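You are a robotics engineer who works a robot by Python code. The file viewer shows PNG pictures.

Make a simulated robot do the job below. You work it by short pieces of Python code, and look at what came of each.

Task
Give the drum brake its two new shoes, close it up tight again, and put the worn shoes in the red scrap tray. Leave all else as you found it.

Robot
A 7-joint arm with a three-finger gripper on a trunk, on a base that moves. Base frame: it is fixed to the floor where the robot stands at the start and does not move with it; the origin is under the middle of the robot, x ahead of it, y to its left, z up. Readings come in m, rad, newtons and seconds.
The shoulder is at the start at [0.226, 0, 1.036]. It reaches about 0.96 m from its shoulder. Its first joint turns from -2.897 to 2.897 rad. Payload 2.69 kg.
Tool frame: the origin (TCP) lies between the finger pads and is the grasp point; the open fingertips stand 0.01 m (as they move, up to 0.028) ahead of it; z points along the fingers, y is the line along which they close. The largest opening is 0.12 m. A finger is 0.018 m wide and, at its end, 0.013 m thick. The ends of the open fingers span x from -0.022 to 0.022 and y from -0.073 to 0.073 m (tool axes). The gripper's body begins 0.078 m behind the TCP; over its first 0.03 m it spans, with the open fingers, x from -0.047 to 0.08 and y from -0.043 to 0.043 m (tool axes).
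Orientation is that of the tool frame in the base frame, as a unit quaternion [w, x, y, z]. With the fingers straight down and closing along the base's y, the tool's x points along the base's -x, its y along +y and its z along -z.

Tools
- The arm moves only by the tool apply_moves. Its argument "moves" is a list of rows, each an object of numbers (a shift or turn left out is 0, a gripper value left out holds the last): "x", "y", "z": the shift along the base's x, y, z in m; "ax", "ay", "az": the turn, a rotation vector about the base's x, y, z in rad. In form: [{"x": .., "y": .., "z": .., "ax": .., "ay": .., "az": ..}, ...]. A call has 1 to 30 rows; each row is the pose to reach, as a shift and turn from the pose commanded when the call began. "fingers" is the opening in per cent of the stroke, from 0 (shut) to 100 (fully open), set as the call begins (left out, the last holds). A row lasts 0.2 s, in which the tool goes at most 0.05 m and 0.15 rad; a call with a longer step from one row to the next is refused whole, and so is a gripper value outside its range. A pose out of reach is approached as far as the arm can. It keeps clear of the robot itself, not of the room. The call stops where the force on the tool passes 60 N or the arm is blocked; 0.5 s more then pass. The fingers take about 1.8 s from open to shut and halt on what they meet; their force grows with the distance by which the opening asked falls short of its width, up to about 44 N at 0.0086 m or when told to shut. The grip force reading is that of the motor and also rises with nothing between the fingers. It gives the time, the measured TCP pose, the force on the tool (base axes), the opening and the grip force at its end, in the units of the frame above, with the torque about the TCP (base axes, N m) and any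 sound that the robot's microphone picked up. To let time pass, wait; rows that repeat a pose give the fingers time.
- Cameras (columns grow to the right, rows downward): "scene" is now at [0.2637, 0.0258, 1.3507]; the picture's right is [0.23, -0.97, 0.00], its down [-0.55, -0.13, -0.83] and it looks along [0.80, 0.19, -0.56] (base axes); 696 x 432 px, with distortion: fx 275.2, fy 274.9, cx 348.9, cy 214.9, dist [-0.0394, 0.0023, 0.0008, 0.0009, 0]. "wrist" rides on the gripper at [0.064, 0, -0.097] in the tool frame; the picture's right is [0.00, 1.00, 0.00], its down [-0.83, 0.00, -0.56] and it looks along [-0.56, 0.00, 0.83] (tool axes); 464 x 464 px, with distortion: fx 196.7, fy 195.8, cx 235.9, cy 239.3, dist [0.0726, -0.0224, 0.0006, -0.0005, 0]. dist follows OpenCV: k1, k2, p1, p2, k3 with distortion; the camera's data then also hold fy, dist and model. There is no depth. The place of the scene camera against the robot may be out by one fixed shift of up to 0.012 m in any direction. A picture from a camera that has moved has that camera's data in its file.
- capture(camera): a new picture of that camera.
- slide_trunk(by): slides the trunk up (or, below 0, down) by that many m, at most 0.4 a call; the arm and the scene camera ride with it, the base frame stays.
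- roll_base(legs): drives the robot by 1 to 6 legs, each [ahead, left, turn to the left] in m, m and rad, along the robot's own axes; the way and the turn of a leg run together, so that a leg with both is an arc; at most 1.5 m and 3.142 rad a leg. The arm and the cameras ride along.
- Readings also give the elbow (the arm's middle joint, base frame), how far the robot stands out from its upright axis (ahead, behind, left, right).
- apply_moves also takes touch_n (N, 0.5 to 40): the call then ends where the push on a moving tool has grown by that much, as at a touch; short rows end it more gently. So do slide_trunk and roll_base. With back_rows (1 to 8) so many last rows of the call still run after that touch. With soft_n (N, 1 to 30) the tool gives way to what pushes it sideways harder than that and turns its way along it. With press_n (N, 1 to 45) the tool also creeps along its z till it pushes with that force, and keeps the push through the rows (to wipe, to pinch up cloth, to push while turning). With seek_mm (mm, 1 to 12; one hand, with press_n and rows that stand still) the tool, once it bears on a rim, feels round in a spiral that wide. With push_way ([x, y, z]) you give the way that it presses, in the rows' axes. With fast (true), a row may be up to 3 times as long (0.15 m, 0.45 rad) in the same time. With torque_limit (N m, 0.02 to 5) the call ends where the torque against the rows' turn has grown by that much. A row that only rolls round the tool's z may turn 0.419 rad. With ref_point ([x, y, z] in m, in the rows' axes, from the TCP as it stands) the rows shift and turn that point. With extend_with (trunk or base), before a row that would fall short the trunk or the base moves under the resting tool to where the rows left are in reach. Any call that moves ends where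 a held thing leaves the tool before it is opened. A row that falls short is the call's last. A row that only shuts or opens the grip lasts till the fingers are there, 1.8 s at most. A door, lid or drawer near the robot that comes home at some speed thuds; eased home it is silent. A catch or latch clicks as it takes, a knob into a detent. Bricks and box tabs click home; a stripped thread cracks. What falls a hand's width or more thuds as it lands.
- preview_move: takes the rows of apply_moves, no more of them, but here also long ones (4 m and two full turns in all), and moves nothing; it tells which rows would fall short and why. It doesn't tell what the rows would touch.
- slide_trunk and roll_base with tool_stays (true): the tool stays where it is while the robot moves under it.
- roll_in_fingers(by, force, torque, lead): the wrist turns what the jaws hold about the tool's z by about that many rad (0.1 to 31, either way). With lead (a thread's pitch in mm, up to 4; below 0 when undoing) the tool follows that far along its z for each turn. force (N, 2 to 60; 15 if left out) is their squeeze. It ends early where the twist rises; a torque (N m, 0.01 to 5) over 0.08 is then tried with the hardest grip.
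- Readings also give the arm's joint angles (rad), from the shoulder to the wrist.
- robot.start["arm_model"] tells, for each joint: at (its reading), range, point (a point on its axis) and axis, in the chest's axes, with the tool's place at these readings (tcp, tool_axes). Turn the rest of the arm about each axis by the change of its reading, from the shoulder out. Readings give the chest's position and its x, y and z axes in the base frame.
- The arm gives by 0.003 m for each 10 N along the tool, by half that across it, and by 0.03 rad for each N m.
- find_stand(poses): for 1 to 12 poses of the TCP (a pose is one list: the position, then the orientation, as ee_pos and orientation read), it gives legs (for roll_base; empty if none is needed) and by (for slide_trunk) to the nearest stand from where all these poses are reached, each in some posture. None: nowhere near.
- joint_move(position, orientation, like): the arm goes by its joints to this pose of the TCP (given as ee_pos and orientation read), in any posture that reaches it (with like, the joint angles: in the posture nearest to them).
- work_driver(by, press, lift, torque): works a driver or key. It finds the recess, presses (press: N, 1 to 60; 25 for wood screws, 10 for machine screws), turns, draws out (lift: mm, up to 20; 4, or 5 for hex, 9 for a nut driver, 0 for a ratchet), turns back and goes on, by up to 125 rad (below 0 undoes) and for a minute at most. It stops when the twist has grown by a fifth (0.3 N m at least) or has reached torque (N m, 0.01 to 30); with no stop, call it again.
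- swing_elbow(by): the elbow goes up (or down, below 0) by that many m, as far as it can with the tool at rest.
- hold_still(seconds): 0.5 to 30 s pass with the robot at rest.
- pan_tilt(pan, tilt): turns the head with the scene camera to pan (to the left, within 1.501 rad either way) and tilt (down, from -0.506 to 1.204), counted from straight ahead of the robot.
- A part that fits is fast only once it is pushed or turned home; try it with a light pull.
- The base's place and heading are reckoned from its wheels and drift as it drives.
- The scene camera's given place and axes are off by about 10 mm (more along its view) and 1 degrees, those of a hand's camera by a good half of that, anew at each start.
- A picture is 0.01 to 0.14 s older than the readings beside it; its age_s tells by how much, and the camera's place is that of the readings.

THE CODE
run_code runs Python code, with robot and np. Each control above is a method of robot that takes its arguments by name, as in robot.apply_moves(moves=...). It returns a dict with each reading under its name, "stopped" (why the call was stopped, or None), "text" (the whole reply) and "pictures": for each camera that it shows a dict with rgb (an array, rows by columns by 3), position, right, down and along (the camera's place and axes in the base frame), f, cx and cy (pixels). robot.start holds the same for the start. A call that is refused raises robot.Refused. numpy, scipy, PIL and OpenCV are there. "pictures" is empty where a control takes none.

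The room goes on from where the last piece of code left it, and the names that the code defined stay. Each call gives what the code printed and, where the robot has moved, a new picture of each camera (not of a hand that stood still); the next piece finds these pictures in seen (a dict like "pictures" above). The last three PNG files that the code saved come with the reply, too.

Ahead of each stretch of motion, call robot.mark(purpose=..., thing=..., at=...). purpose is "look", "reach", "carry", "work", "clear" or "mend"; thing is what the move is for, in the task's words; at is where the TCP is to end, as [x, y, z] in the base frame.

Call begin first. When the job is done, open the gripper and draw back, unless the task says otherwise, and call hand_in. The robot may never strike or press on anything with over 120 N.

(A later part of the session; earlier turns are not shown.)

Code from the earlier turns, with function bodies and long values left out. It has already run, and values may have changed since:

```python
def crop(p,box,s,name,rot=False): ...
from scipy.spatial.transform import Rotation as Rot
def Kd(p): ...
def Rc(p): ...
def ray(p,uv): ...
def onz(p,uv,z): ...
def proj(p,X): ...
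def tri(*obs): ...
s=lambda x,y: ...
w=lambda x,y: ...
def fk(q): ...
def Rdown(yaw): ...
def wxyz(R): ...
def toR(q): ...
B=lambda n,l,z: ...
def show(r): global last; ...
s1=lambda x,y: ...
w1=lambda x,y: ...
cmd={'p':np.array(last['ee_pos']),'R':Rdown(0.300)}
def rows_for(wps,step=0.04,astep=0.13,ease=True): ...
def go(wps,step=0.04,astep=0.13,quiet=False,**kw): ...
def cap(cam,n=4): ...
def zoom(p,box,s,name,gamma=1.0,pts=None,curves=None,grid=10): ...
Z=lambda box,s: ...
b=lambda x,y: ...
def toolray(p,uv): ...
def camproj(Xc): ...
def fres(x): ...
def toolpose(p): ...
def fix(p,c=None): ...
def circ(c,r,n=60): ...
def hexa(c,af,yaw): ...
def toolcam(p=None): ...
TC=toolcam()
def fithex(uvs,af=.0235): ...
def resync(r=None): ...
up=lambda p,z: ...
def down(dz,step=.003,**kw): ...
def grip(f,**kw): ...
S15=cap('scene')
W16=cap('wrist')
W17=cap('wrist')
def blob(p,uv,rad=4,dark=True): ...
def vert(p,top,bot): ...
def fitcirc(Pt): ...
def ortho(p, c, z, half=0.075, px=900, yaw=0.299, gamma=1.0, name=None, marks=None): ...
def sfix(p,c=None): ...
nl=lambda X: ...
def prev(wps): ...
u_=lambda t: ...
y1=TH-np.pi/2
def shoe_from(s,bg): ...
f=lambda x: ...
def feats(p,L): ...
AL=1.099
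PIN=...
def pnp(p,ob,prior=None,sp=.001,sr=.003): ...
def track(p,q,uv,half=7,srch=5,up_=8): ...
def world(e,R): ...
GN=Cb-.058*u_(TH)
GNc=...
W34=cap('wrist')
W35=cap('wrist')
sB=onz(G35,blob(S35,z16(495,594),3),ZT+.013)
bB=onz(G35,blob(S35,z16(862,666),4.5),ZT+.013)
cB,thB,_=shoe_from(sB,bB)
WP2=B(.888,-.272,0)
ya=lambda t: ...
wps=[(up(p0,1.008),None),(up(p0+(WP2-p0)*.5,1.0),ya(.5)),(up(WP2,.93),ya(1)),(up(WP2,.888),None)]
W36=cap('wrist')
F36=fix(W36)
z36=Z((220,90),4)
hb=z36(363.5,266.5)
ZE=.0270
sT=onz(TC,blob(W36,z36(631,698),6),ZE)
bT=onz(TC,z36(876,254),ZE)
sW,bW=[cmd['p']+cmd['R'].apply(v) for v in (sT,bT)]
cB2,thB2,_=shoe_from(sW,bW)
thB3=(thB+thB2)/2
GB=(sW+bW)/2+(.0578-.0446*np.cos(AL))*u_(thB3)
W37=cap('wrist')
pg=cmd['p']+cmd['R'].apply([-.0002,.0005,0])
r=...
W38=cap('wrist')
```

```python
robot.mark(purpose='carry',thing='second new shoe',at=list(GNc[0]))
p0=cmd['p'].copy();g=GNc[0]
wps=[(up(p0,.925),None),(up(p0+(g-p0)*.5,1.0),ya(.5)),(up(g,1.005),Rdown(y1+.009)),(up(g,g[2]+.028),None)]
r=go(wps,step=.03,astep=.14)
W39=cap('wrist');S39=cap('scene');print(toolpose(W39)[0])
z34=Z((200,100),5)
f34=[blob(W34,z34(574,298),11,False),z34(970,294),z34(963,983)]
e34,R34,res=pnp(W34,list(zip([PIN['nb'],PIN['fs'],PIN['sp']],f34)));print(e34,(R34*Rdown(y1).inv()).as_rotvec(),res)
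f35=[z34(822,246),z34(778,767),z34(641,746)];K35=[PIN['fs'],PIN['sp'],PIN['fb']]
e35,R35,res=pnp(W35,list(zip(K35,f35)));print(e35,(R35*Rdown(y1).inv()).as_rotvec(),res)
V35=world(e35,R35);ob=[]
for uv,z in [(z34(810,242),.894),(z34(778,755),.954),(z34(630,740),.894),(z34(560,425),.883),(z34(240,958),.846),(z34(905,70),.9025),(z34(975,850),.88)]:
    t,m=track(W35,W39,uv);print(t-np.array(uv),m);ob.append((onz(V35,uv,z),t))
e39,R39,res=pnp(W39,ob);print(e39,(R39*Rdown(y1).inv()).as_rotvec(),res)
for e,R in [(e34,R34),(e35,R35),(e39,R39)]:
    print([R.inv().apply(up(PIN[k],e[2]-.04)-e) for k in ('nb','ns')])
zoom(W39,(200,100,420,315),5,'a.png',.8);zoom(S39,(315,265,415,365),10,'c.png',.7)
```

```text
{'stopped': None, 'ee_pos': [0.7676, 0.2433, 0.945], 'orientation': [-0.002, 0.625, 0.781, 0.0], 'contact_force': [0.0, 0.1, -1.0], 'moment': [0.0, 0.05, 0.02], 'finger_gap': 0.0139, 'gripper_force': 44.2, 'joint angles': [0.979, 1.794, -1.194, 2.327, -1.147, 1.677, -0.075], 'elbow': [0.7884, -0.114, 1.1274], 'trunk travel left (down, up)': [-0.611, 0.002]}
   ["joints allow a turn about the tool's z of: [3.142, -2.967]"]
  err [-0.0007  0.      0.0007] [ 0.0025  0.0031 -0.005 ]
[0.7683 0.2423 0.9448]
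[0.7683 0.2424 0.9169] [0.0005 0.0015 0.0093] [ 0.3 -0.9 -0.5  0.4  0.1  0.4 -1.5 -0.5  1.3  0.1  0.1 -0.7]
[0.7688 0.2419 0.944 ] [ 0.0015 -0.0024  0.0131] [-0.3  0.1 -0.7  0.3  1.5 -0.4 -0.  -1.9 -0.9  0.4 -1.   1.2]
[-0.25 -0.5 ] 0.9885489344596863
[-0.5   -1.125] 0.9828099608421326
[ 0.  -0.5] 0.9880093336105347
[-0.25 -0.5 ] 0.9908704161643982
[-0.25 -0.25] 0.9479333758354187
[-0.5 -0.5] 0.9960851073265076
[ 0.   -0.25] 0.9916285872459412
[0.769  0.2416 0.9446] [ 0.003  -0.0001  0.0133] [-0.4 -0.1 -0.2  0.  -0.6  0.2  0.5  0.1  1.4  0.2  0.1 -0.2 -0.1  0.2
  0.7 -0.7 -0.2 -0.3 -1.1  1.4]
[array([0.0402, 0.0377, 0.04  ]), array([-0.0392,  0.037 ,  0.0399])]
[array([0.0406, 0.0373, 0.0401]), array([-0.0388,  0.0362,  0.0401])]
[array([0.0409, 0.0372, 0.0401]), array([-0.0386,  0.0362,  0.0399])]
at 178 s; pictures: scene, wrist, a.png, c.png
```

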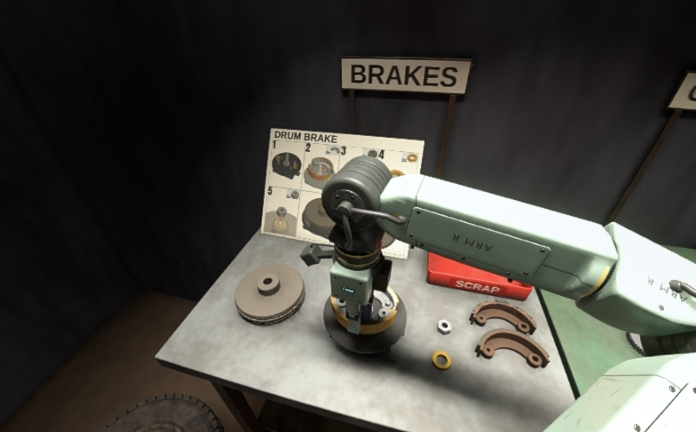

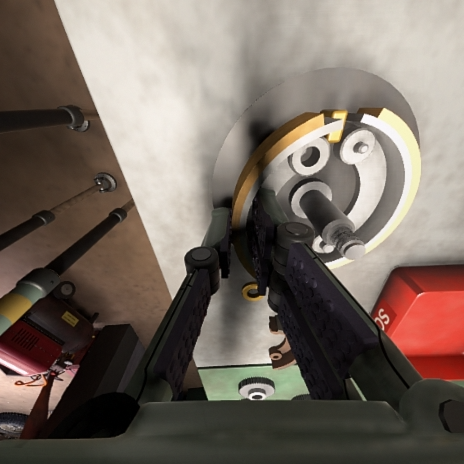

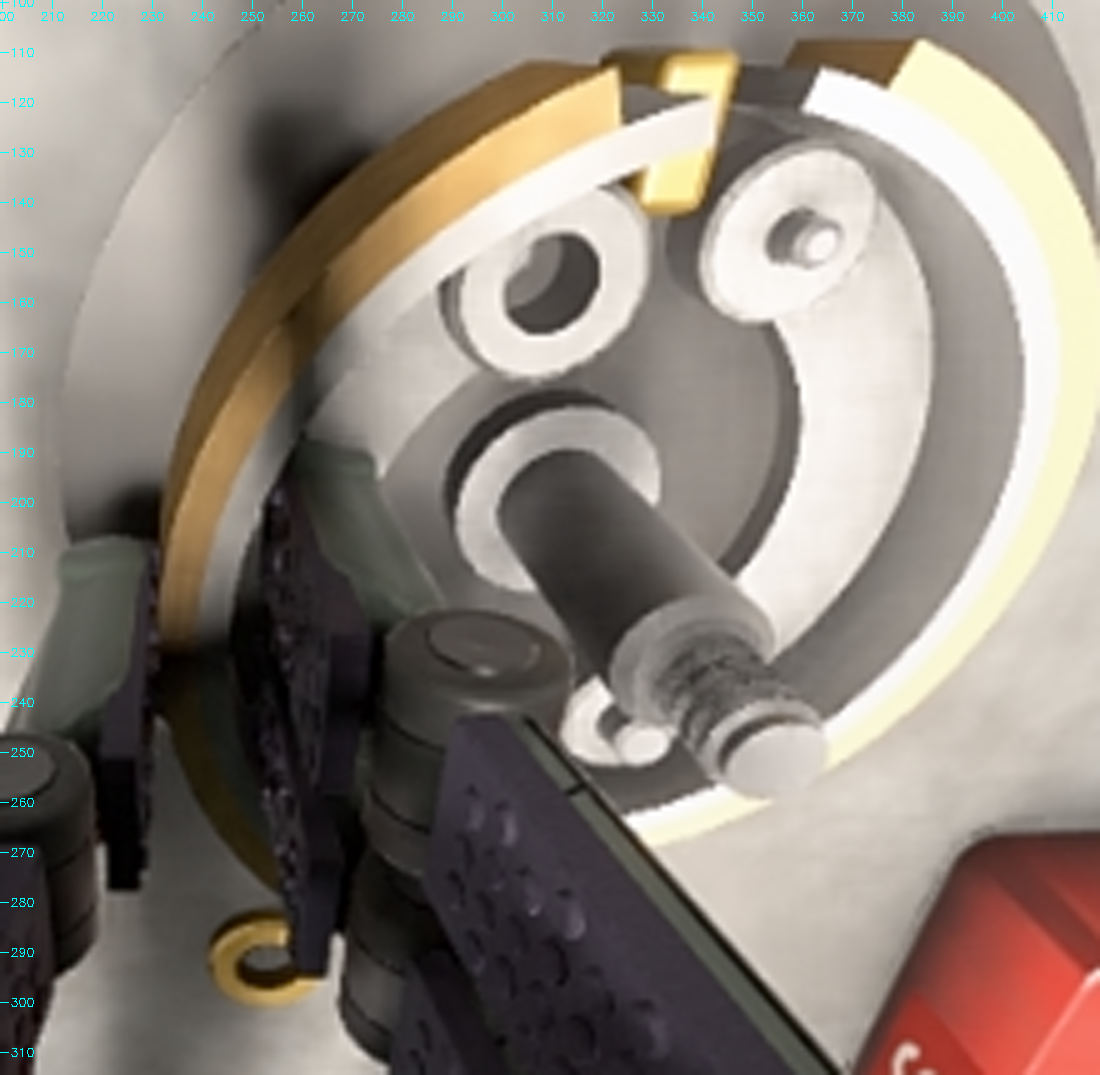

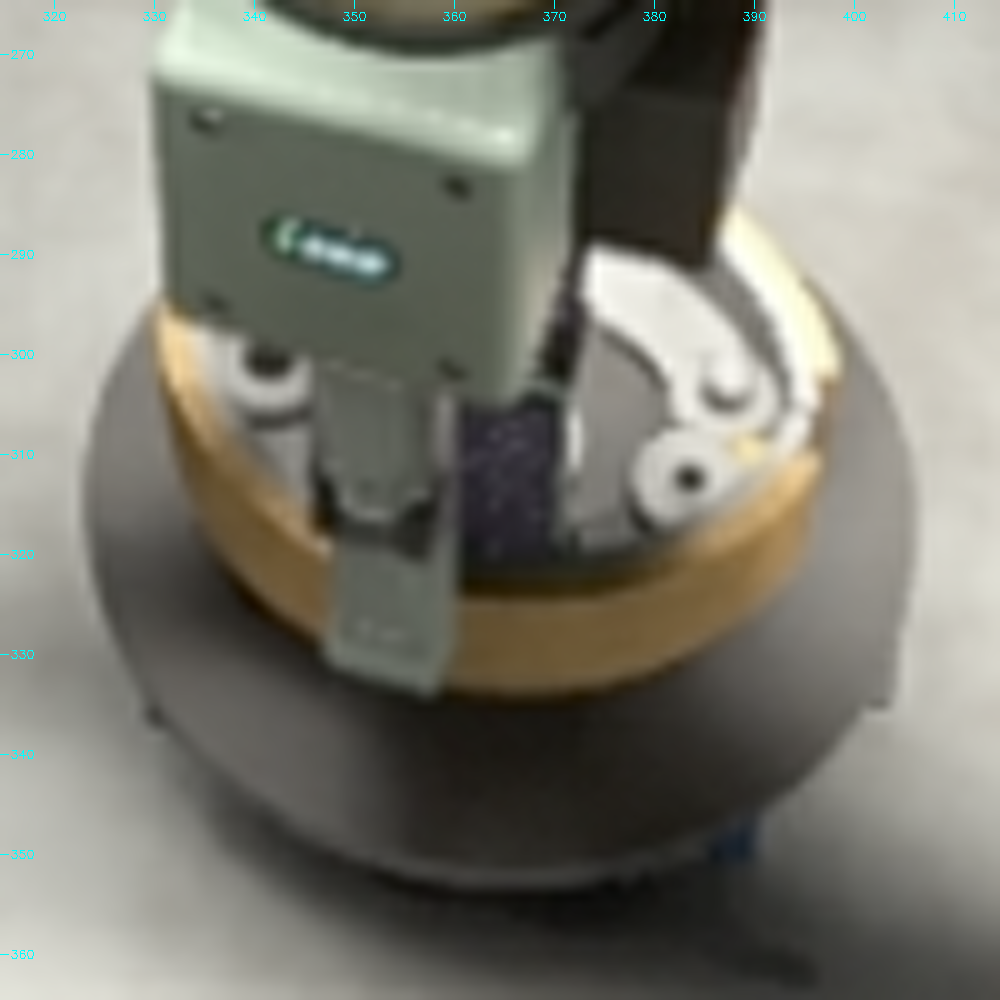

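```python
pg=cmd['p']+cmd['R'].apply([.0005,-.0005,0]);Rg=Rot.from_euler('z',-.002)*cmd['R']
robot.mark(purpose='work',thing='second new shoe',at=list(up(pg,.9165)))
r=go([(up(pg,.942),Rg),(up(pg,.9135),None)],step=.002,touch_n=8)
W40=cap('wrist');S40=cap('scene');print(toolpose(W40)[0])
zoom(W40,(200,100,420,315),5,'a.png',.8);zoom(S40,(315,265,415,365),10,'c.png',.7)
```

```text
{'stopped': "stopped in row 17: the force on the tool changed by as much as was asked; the commanded pose now lies on the row's line, as far along as the tool got", 'ee_pos': [0.7689, 0.242, 0.9179], 'orientation': [-0.001, 0.625, 0.781, 0.001], 'contact_force': [0.3, 0.4, 0.4], 'moment': [-0.06, 0.01, -0.02], 'finger_gap': 0.0139, 'gripper_force': 44.0, 'joint angles': [0.981, 1.766, -1.262, 2.361, -1.213, 1.641, -0.065], 'elbow': [0.7924, -0.1164, 1.1147], 'trunk travel left (down, up)': [-0.611, 0.002]}
   ["joints allow a turn about the tool's z of: [3.142, -2.967]", "stopped in row 17: the force on the tool changed by as much as was asked; the commanded pose now lies on the row's line, as far along as the tool got"]
  err [ 0.0012 -0.0016  0.0044] [ 0.0028  0.0003 -0.003 ]
[0.7683 0.2425 0.9168]
at 182 s; pictures: scene, wrist, a.png, c.png
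```

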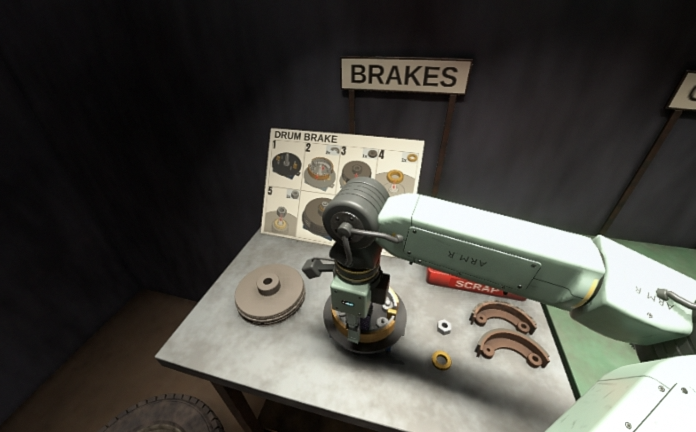

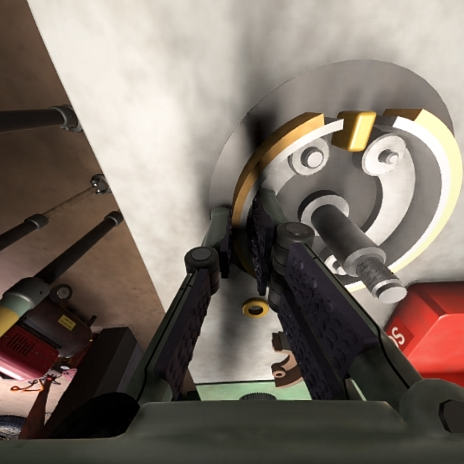

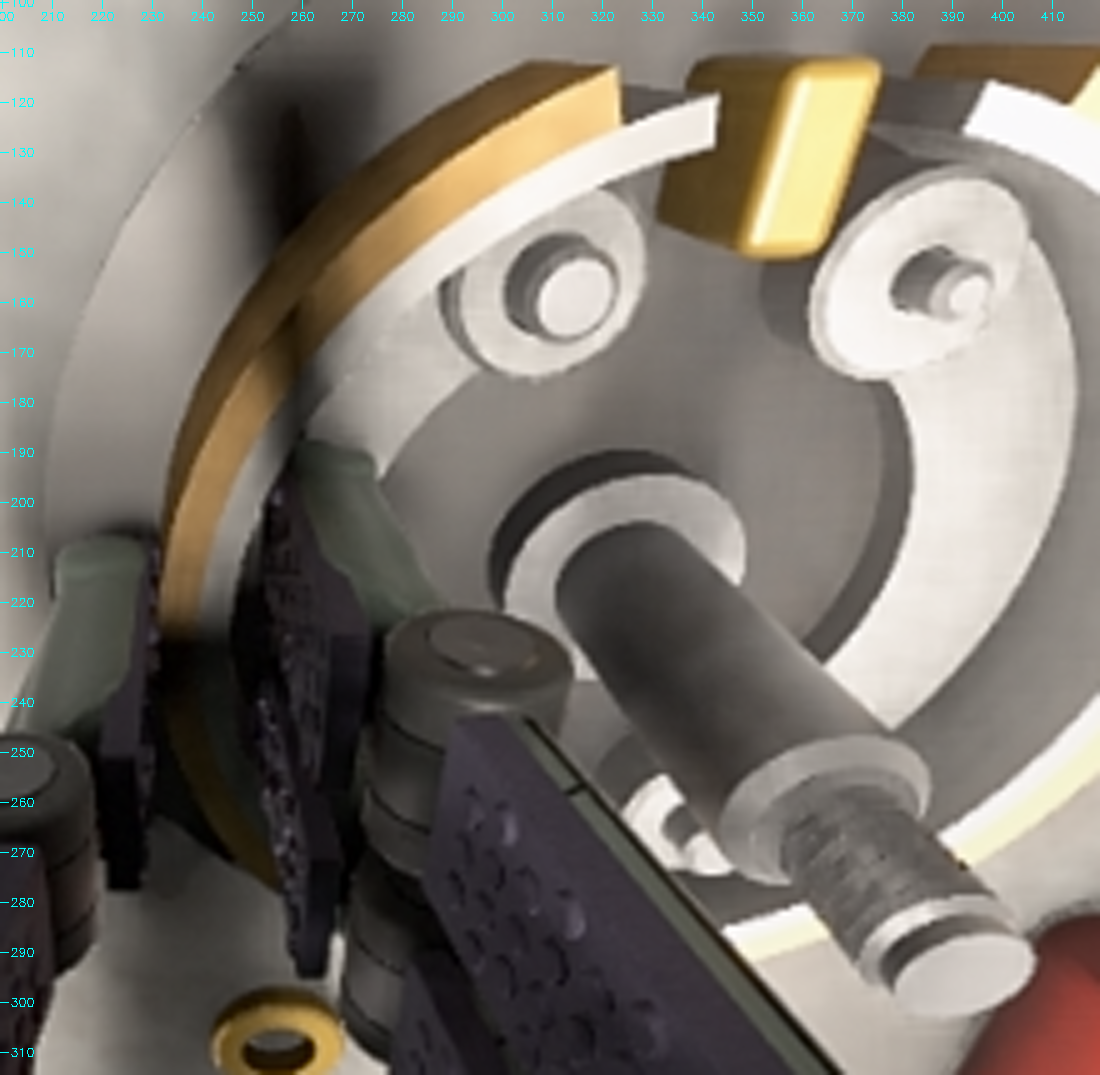

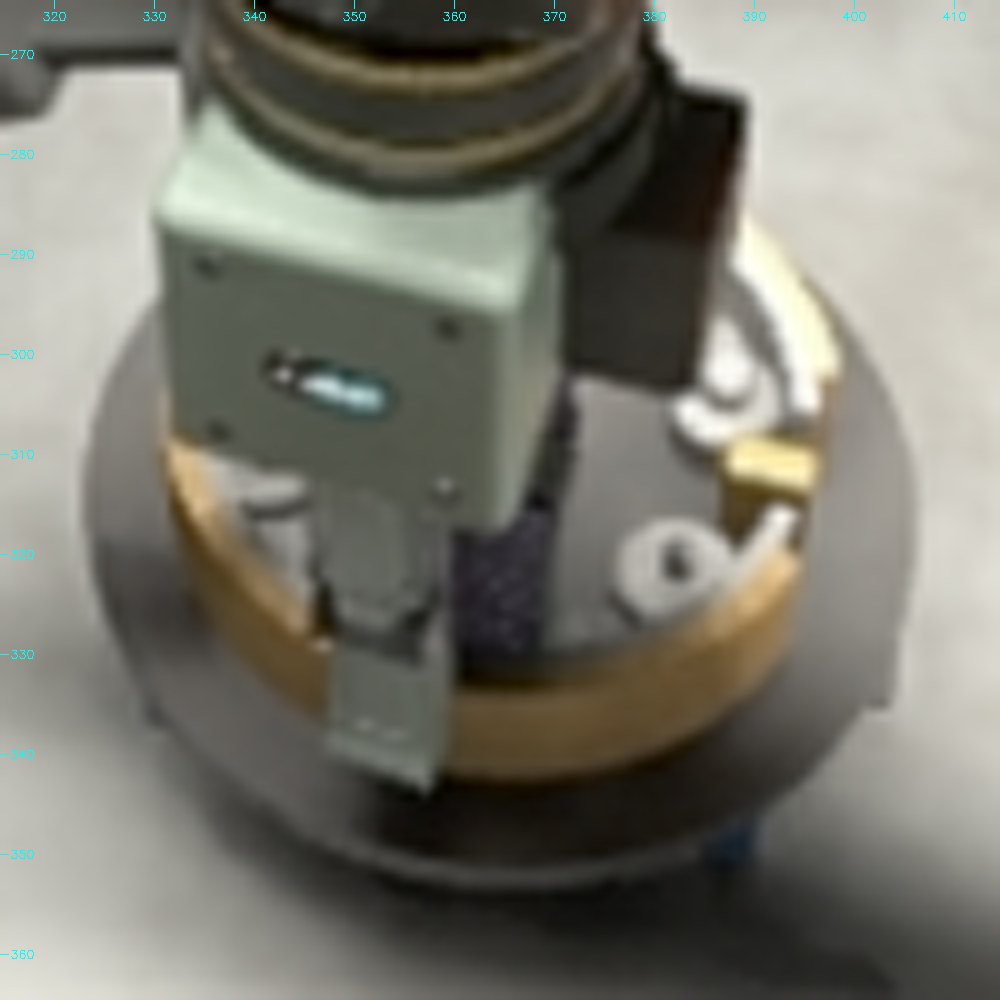

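```python
cmd['p']=up(pg,.9172);cmd['R']=Rg
robot.mark(purpose='clear',thing='second new shoe',at=list(up(GN,.975)))
grip(20)
r=go([(up(pg,.975),None)],step=.03)
DG=np.array([.7729,.4631,0])
robot.mark(purpose='reach',thing='brake drum',at=list(up(DG,.902)))
r=go([(up(pg+(DG-pg)*.25,.995),Rdown(y1+.3)),(up(DG,.96),Rdown(.3)),(up(DG,.93),None)],step=.032,astep=.14,fingers=50)
W41=cap('wrist');S41=cap('scene');print(toolpose(W41)[0]);F41=fix(W41)
zoom(W41,(180,150,310,280),8,'a.png',.7,curves=[proj(F41,circ(up(DG,.8925),.0237))]);zoom(S41,(315,260,415,360),10,'c.png',1.1)
```

```text
{'stopped': None, 'ee_pos': [0.7689, 0.242, 0.9179], 'orientation': [-0.001, 0.625, 0.781, 0.001], 'contact_force': [0.1, 0.0, 0.4], 'moment': [0.0, -0.01, 0.02], 'finger_gap': 0.0238, 'gripper_force': 0.0, 'joint angles': [0.979, 1.768, -1.262, 2.361, -1.213, 1.641, -0.065], 'elbow': [0.7924, -0.1164, 1.1147], 'trunk travel left (down, up)': [-0.611, 0.002]}
   ['mean force: [0.4, 0.27, 0.14]', "joints allow a turn about the tool's z of: [3.142, -2.967]"]
{'stopped': None, 'ee_pos': [0.7679, 0.2432, 0.9752], 'orientation': [-0.001, 0.625, 0.781, 0.001], 'contact_force': [0.2, 0.6, 0.2], 'moment': [0.04, -0.02, -0.03], 'finger_gap': 0.0238, 'gripper_force': 0.2, 'joint angles': [0.976, 1.831, -1.127, 2.283, -1.08, 1.716, -0.087], 'elbow': [0.7867, -0.1096, 1.1434], 'trunk travel left (down, up)': [-0.611, 0.002]}
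   ["joints allow a turn about the tool's z of: [3.142, -2.967]"]
  err [ 0.0002 -0.0004  0.0002] [ 0.0028  0.0003 -0.003 ]
{'stopped': None, 'ee_pos': [0.7727, 0.4634, 0.9316], 'orientation': [-0.002, -0.146, 0.989, 0.002], 'contact_force': [-0.6, 0.1, -0.2], 'moment': [0.0, 0.03, 0.04], 'finger_gap': 0.0598, 'gripper_force': 0.0, 'joint angles': [0.305, 1.777, -1.388, 1.843, -1.319, 1.684, -1.56], 'elbow': [0.8487, 0.1116, 1.1132], 'trunk travel left (down, up)': [-0.611, 0.002]}
   ["joints allow a turn about the tool's z of: [4.712, -1.396]"]
  err [-0.0002  0.0003  0.0016] [ 0.0034  0.0046 -0.0069]
[0.7723 0.4616 0.9301]
at 187 s; pictures: scene, wrist, a.png, c.png
```

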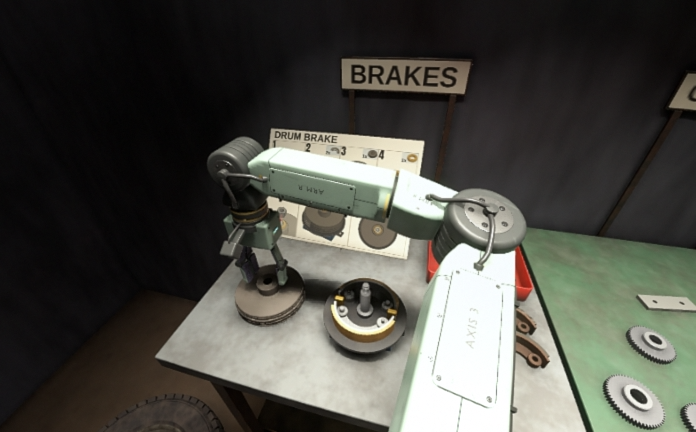

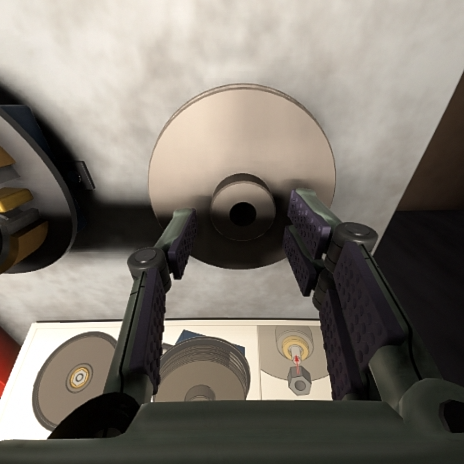

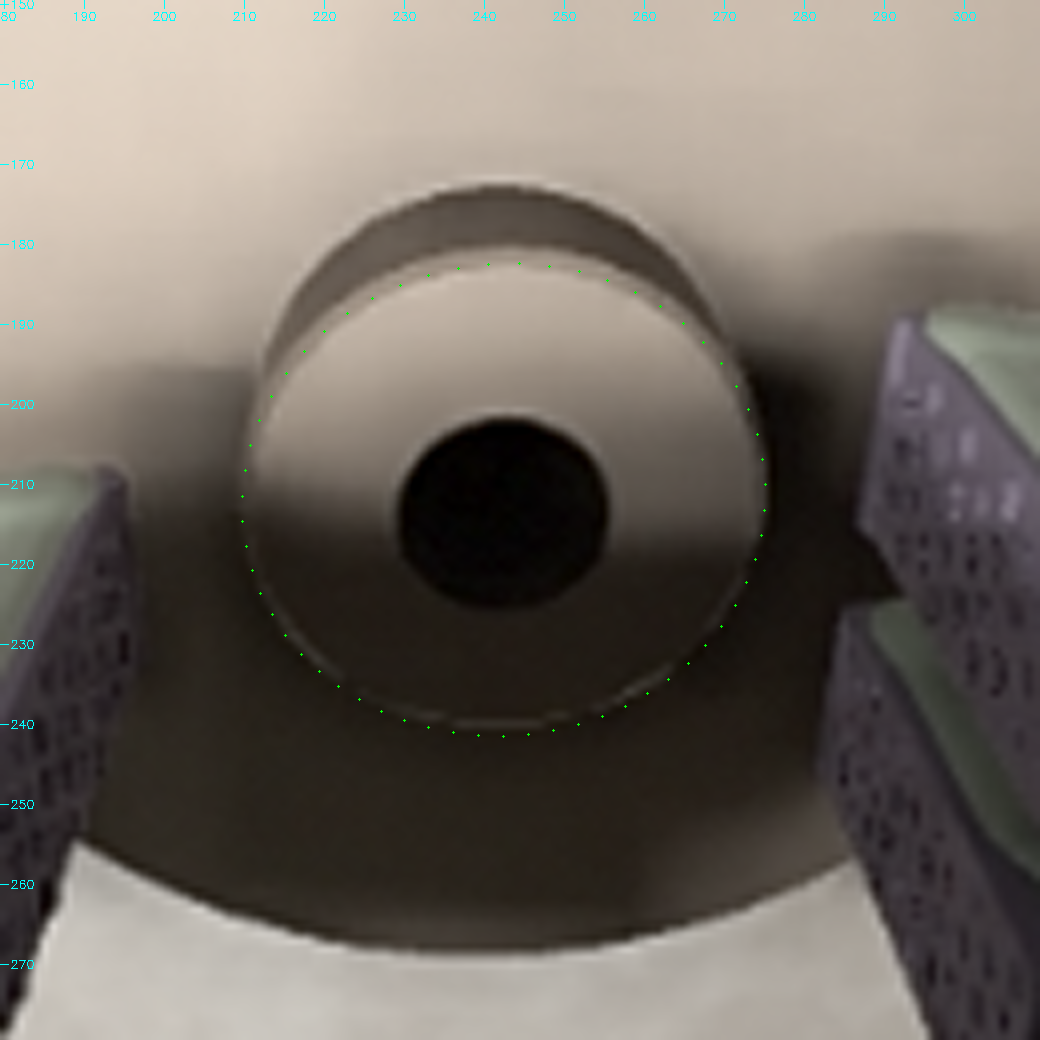

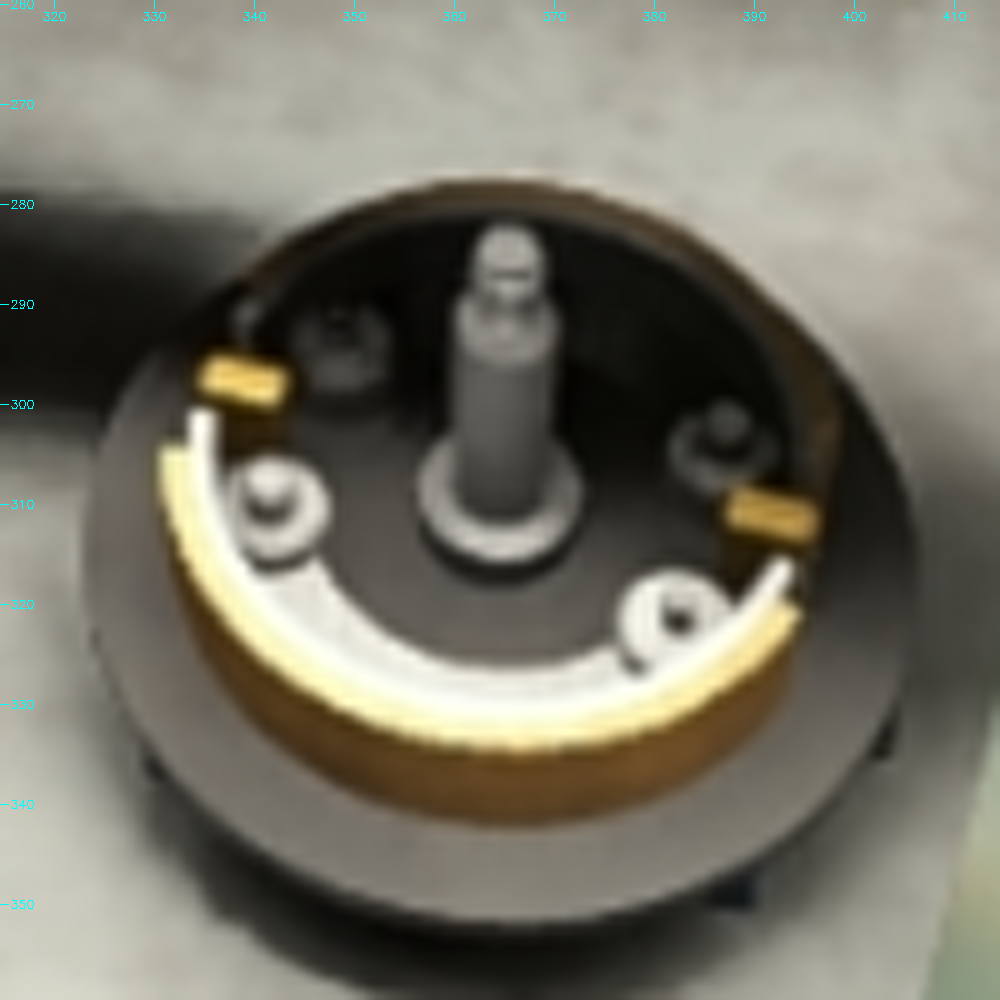

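```python
href=blob(W17,(243,233),18);print(href,onz(TC,href,.0088))
h=onz(TC,blob(W41,(242.4,213.7),16),.0381);print(h)
dv=h-onz(TC,href,.0088);dv[2]=0
pg=cmd['p']+cmd['R'].apply(dv);Rg=Rot.from_rotvec([-.002,-.002,.003])*cmd['R']
r=go([(up(pg,.92),Rg),(up(pg,.9012),None)],step=.005,touch_n=4)
if r['stopped'] is None: r=grip(0)
W42=cap('wrist');print(toolpose(W42)[0],blob(W42,(243,233),18))
zoom(W42,(180,165,310,295),8,'a.png',.6)
```

```text
[243.0984 233.6642] [0.0007 0.0005 0.0088]
[-0.0009  0.0011  0.0381]
{'stopped': None, 'ee_pos': [0.7744, 0.4654, 0.9007], 'orientation': [0.0, -0.151, 0.989, -0.003], 'contact_force': [0.1, 0.8, -0.3], 'moment': [-0.04, -0.04, -0.03], 'finger_gap': 0.0598, 'gripper_force': 0.0, 'joint angles': [0.3, 1.745, -1.436, 1.859, -1.365, 1.653, -1.562], 'elbow': [0.8505, 0.1115, 1.0989], 'trunk travel left (down, up)': [-0.611, 0.002]}
   ["joints allow a turn about the tool's z of: [4.712, -1.396]"]
  err [ 0.0002  0.0012 -0.0005] [-0.0039  0.0011  0.    ]
{'stopped': None, 'ee_pos': [0.7748, 0.4635, 0.9022], 'orientation': [0.0, -0.15, 0.989, 0.0], 'contact_force': [-0.1, -0.1, 2.7], 'moment': [-0.02, -0.01, -0.05], 'finger_gap': 0.0472, 'gripper_force': 42.6, 'joint angles': [0.304, 1.744, -1.435, 1.861, -1.363, 1.651, -1.562], 'elbow': [0.8519, 0.1116, 1.1017], 'trunk travel left (down, up)': [-0.611, 0.002]}
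   ['mean force: [-0.11, 0.36, 1.7]', "joints allow a turn about the tool's z of: [4.712, -1.396]"]
[0.7742 0.4649 0.9023] [243.1514 232.7511]
at 190 s; pictures: scene, wrist, a.png
```

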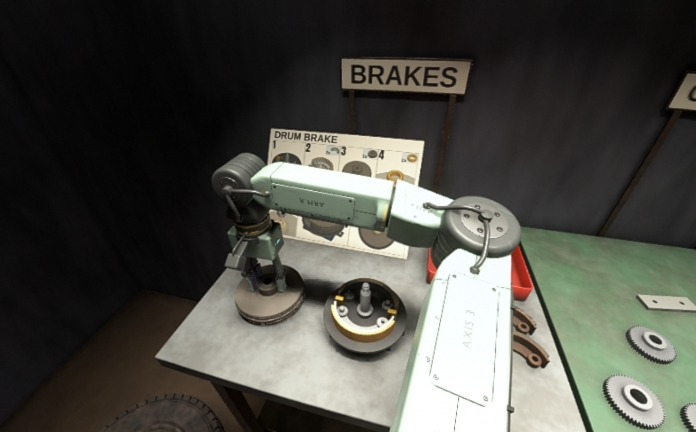

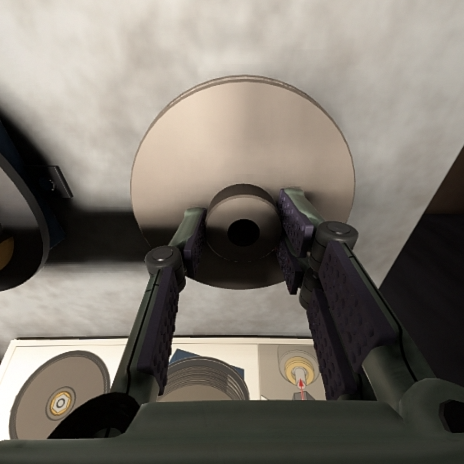

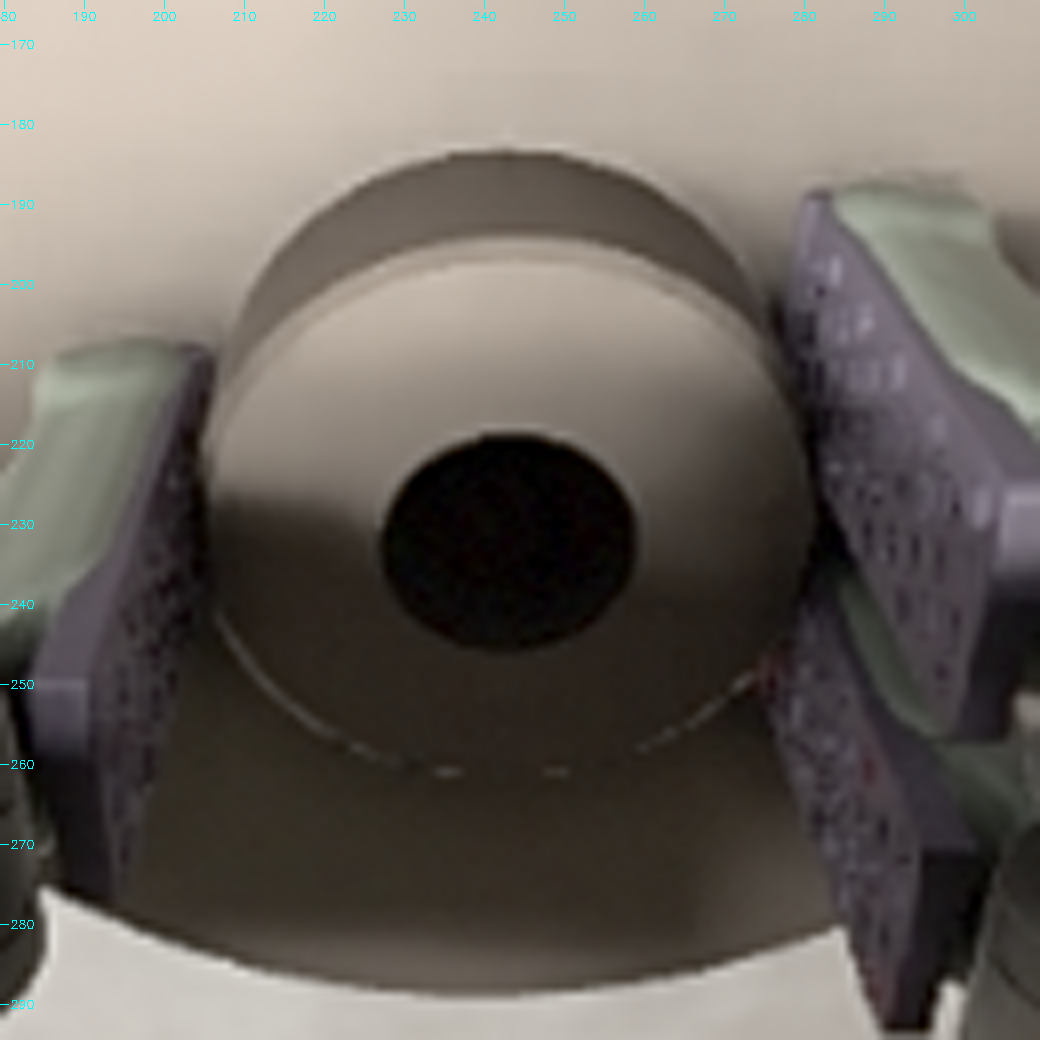

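```python
DS=np.array([.8251,.2555,0]);p0=cmd['p'].copy()
robot.mark(purpose='carry',thing='brake drum',at=list(up(DS,.9405)))
r=go([(up(p0,.96),None),(up(p0+(DS-p0)*.25,1.04),None),(up(DS,1.04),None),(up(DS,1.025),None)],step=.022)
W43=cap('wrist');S43=cap('scene');print(toolpose(W43)[0],blob(W43,(243,233),18))
zoom(W43,(0,60,464,410),2.5,'a.png',.9,grid=20);zoom(W16,(0,60,464,410),2.5,'b.png',.9,grid=20);zoom(S43,(310,215,425,370),7,'c.png',.7)
```

```text
{'stopped': None, 'ee_pos': [0.8268, 0.2558, 1.0245], 'orientation': [-0.001, -0.15, 0.989, 0.001], 'contact_force': [-0.1, 0.3, -13.4], 'moment': [-0.03, 0.01, -0.03], 'finger_gap': 0.0472, 'gripper_force': 42.5, 'joint angles': [0.908, 1.866, -1.108, 2.042, -1.084, 1.822, -1.873], 'elbow': [0.793, -0.0898, 1.1544], 'trunk travel left (down, up)': [-0.611, 0.002]}
   ["joints allow a turn about the tool's z of: [5.061, -1.222]"]
  err [ 0.0017  0.0003 -0.0005] [ 0.0037  0.0043 -0.002 ]
[0.8255 0.255  1.0239] [242.5982 230.6747]
at 193 s; pictures: scene, wrist, a.png, b.png, c.png
```

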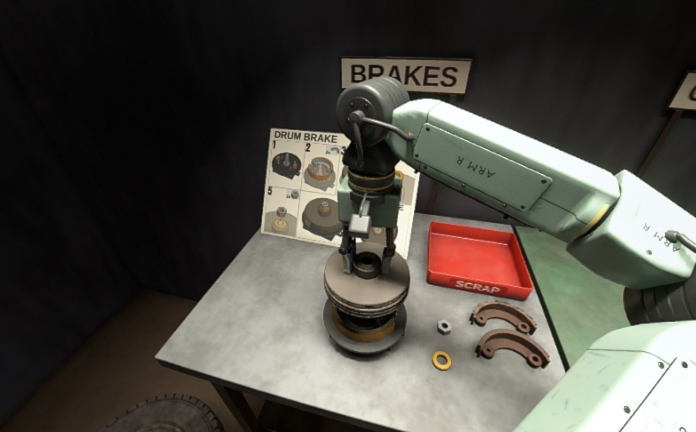

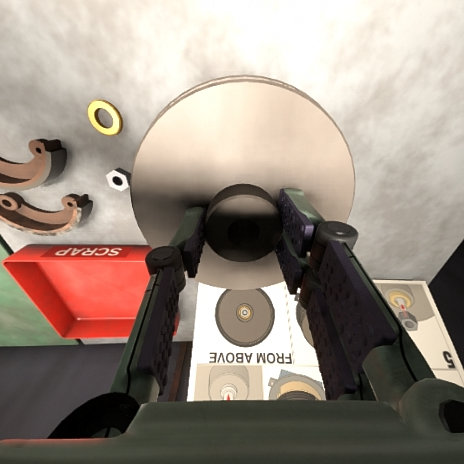

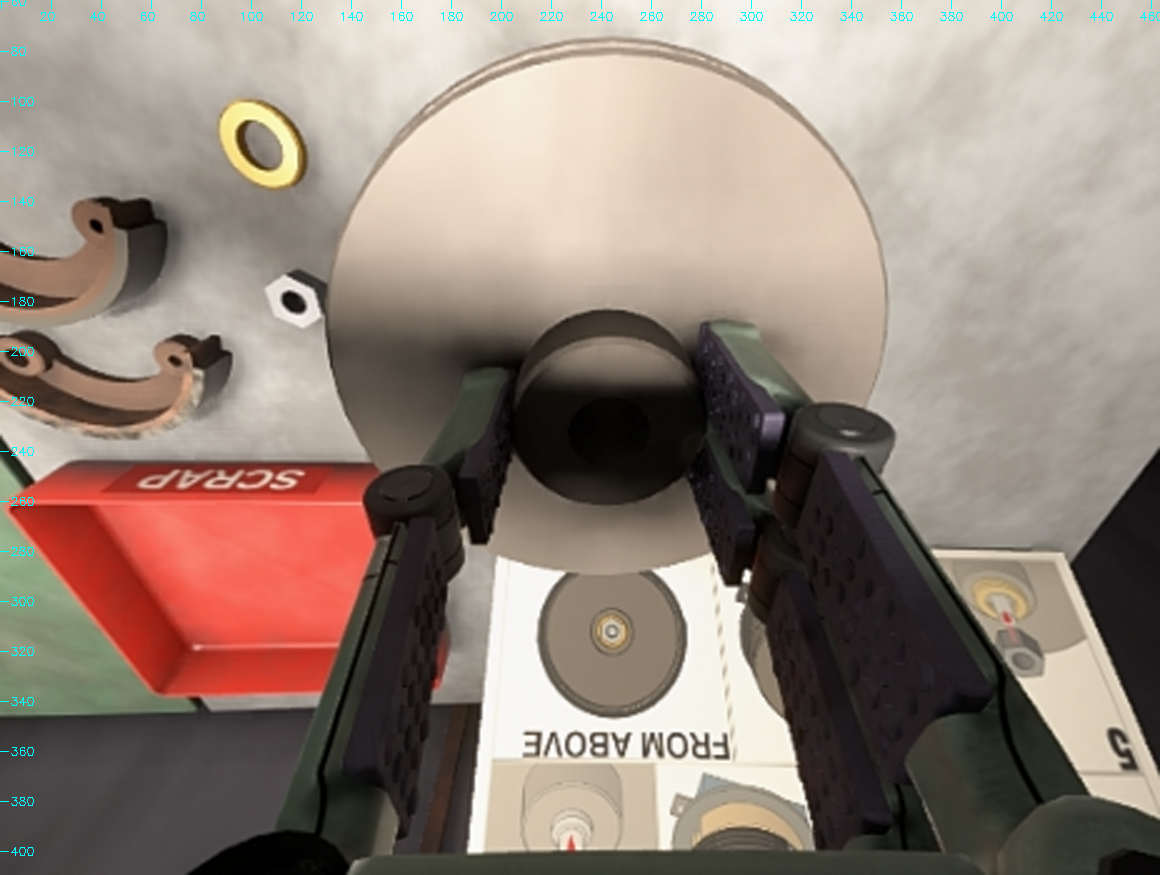

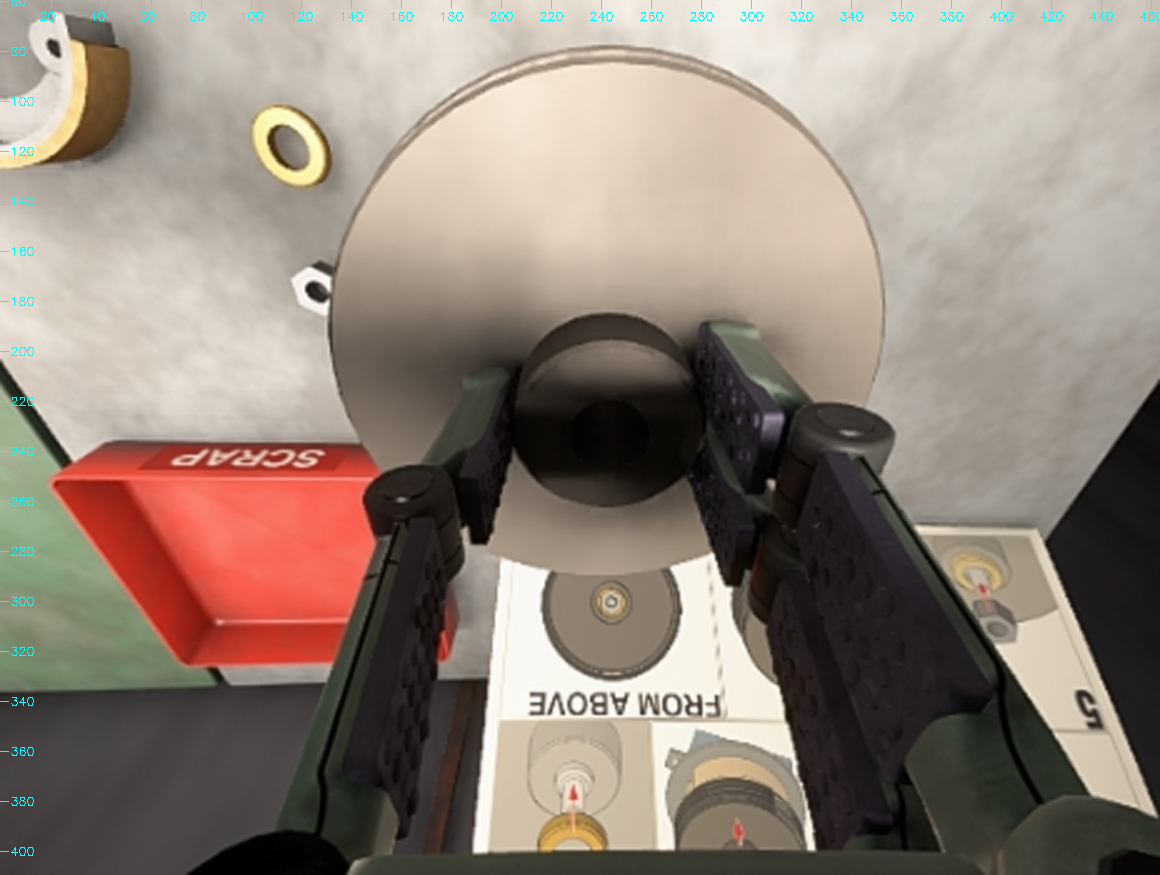

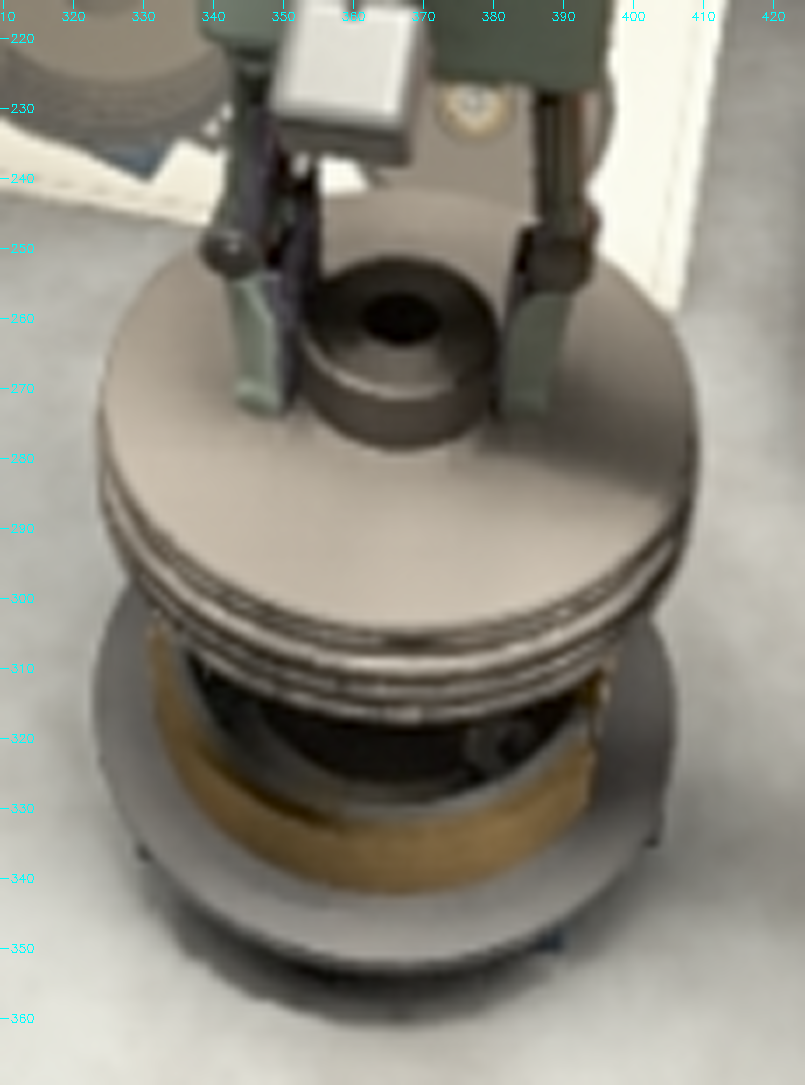

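```python
robot.mark(purpose='work',thing='brake drum',at=list(up(DS,.9405)))
Rg=Rot.from_rotvec([-.002,-.002,0])*cmd['R'];DS2=DS+[-.0001,0,0]
rv=[-.002,-.002,0]
zs=list(np.linspace(1.020,.995,6))+list(np.linspace(.9925,.9365,23))
rows=[dict(x=-.0001,z=float(z-1.025),ax=-.002,ay=-.002) for z in zs]
r=robot.apply_moves(moves=rows,touch_n=10);show(r)
cmd['p']=up(DS2,r['ee_pos'][2] if r['stopped'] else zs[-1]);cmd['R']=Rg
W44=cap('wrist');S44=cap('scene');print(toolpose(W44)[0])
zoom(W44,(180,165,310,295),8,'a.png',.6);zoom(S44,(310,215,425,370),7,'c.png',.7);zoom(S15,(310,215,425,370),7,'b.png',.7)
```

```text
{'stopped': "stopped in row 29: the force on the tool changed by as much as was asked; the commanded pose now lies on the row's line, as far along as the tool got", 'ee_pos': [0.8264, 0.2559, 0.9407], 'orientation': [0.0, -0.151, 0.989, 0.0], 'contact_force': [-0.9, 0.6, -10.5], 'moment': [0.0, 0.0, 0.02], 'finger_gap': 0.0472, 'gripper_force': 42.4, 'joint angles': [0.923, 1.758, -1.26, 2.168, -1.237, 1.717, -1.843], 'elbow': [0.8052, -0.0978, 1.1104], 'trunk travel left (down, up)': [-0.612, 0.001]}
   ["joints allow a turn about the tool's z of: [4.887, -1.222]", "stopped in row 29: the force on the tool changed by as much as was asked; the commanded pose now lies on the row's line, as far along as the tool got"]
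[0.8264 0.2546 0.9396]
at 200 s; pictures: scene, wrist, a.png, c.png, b.png
```

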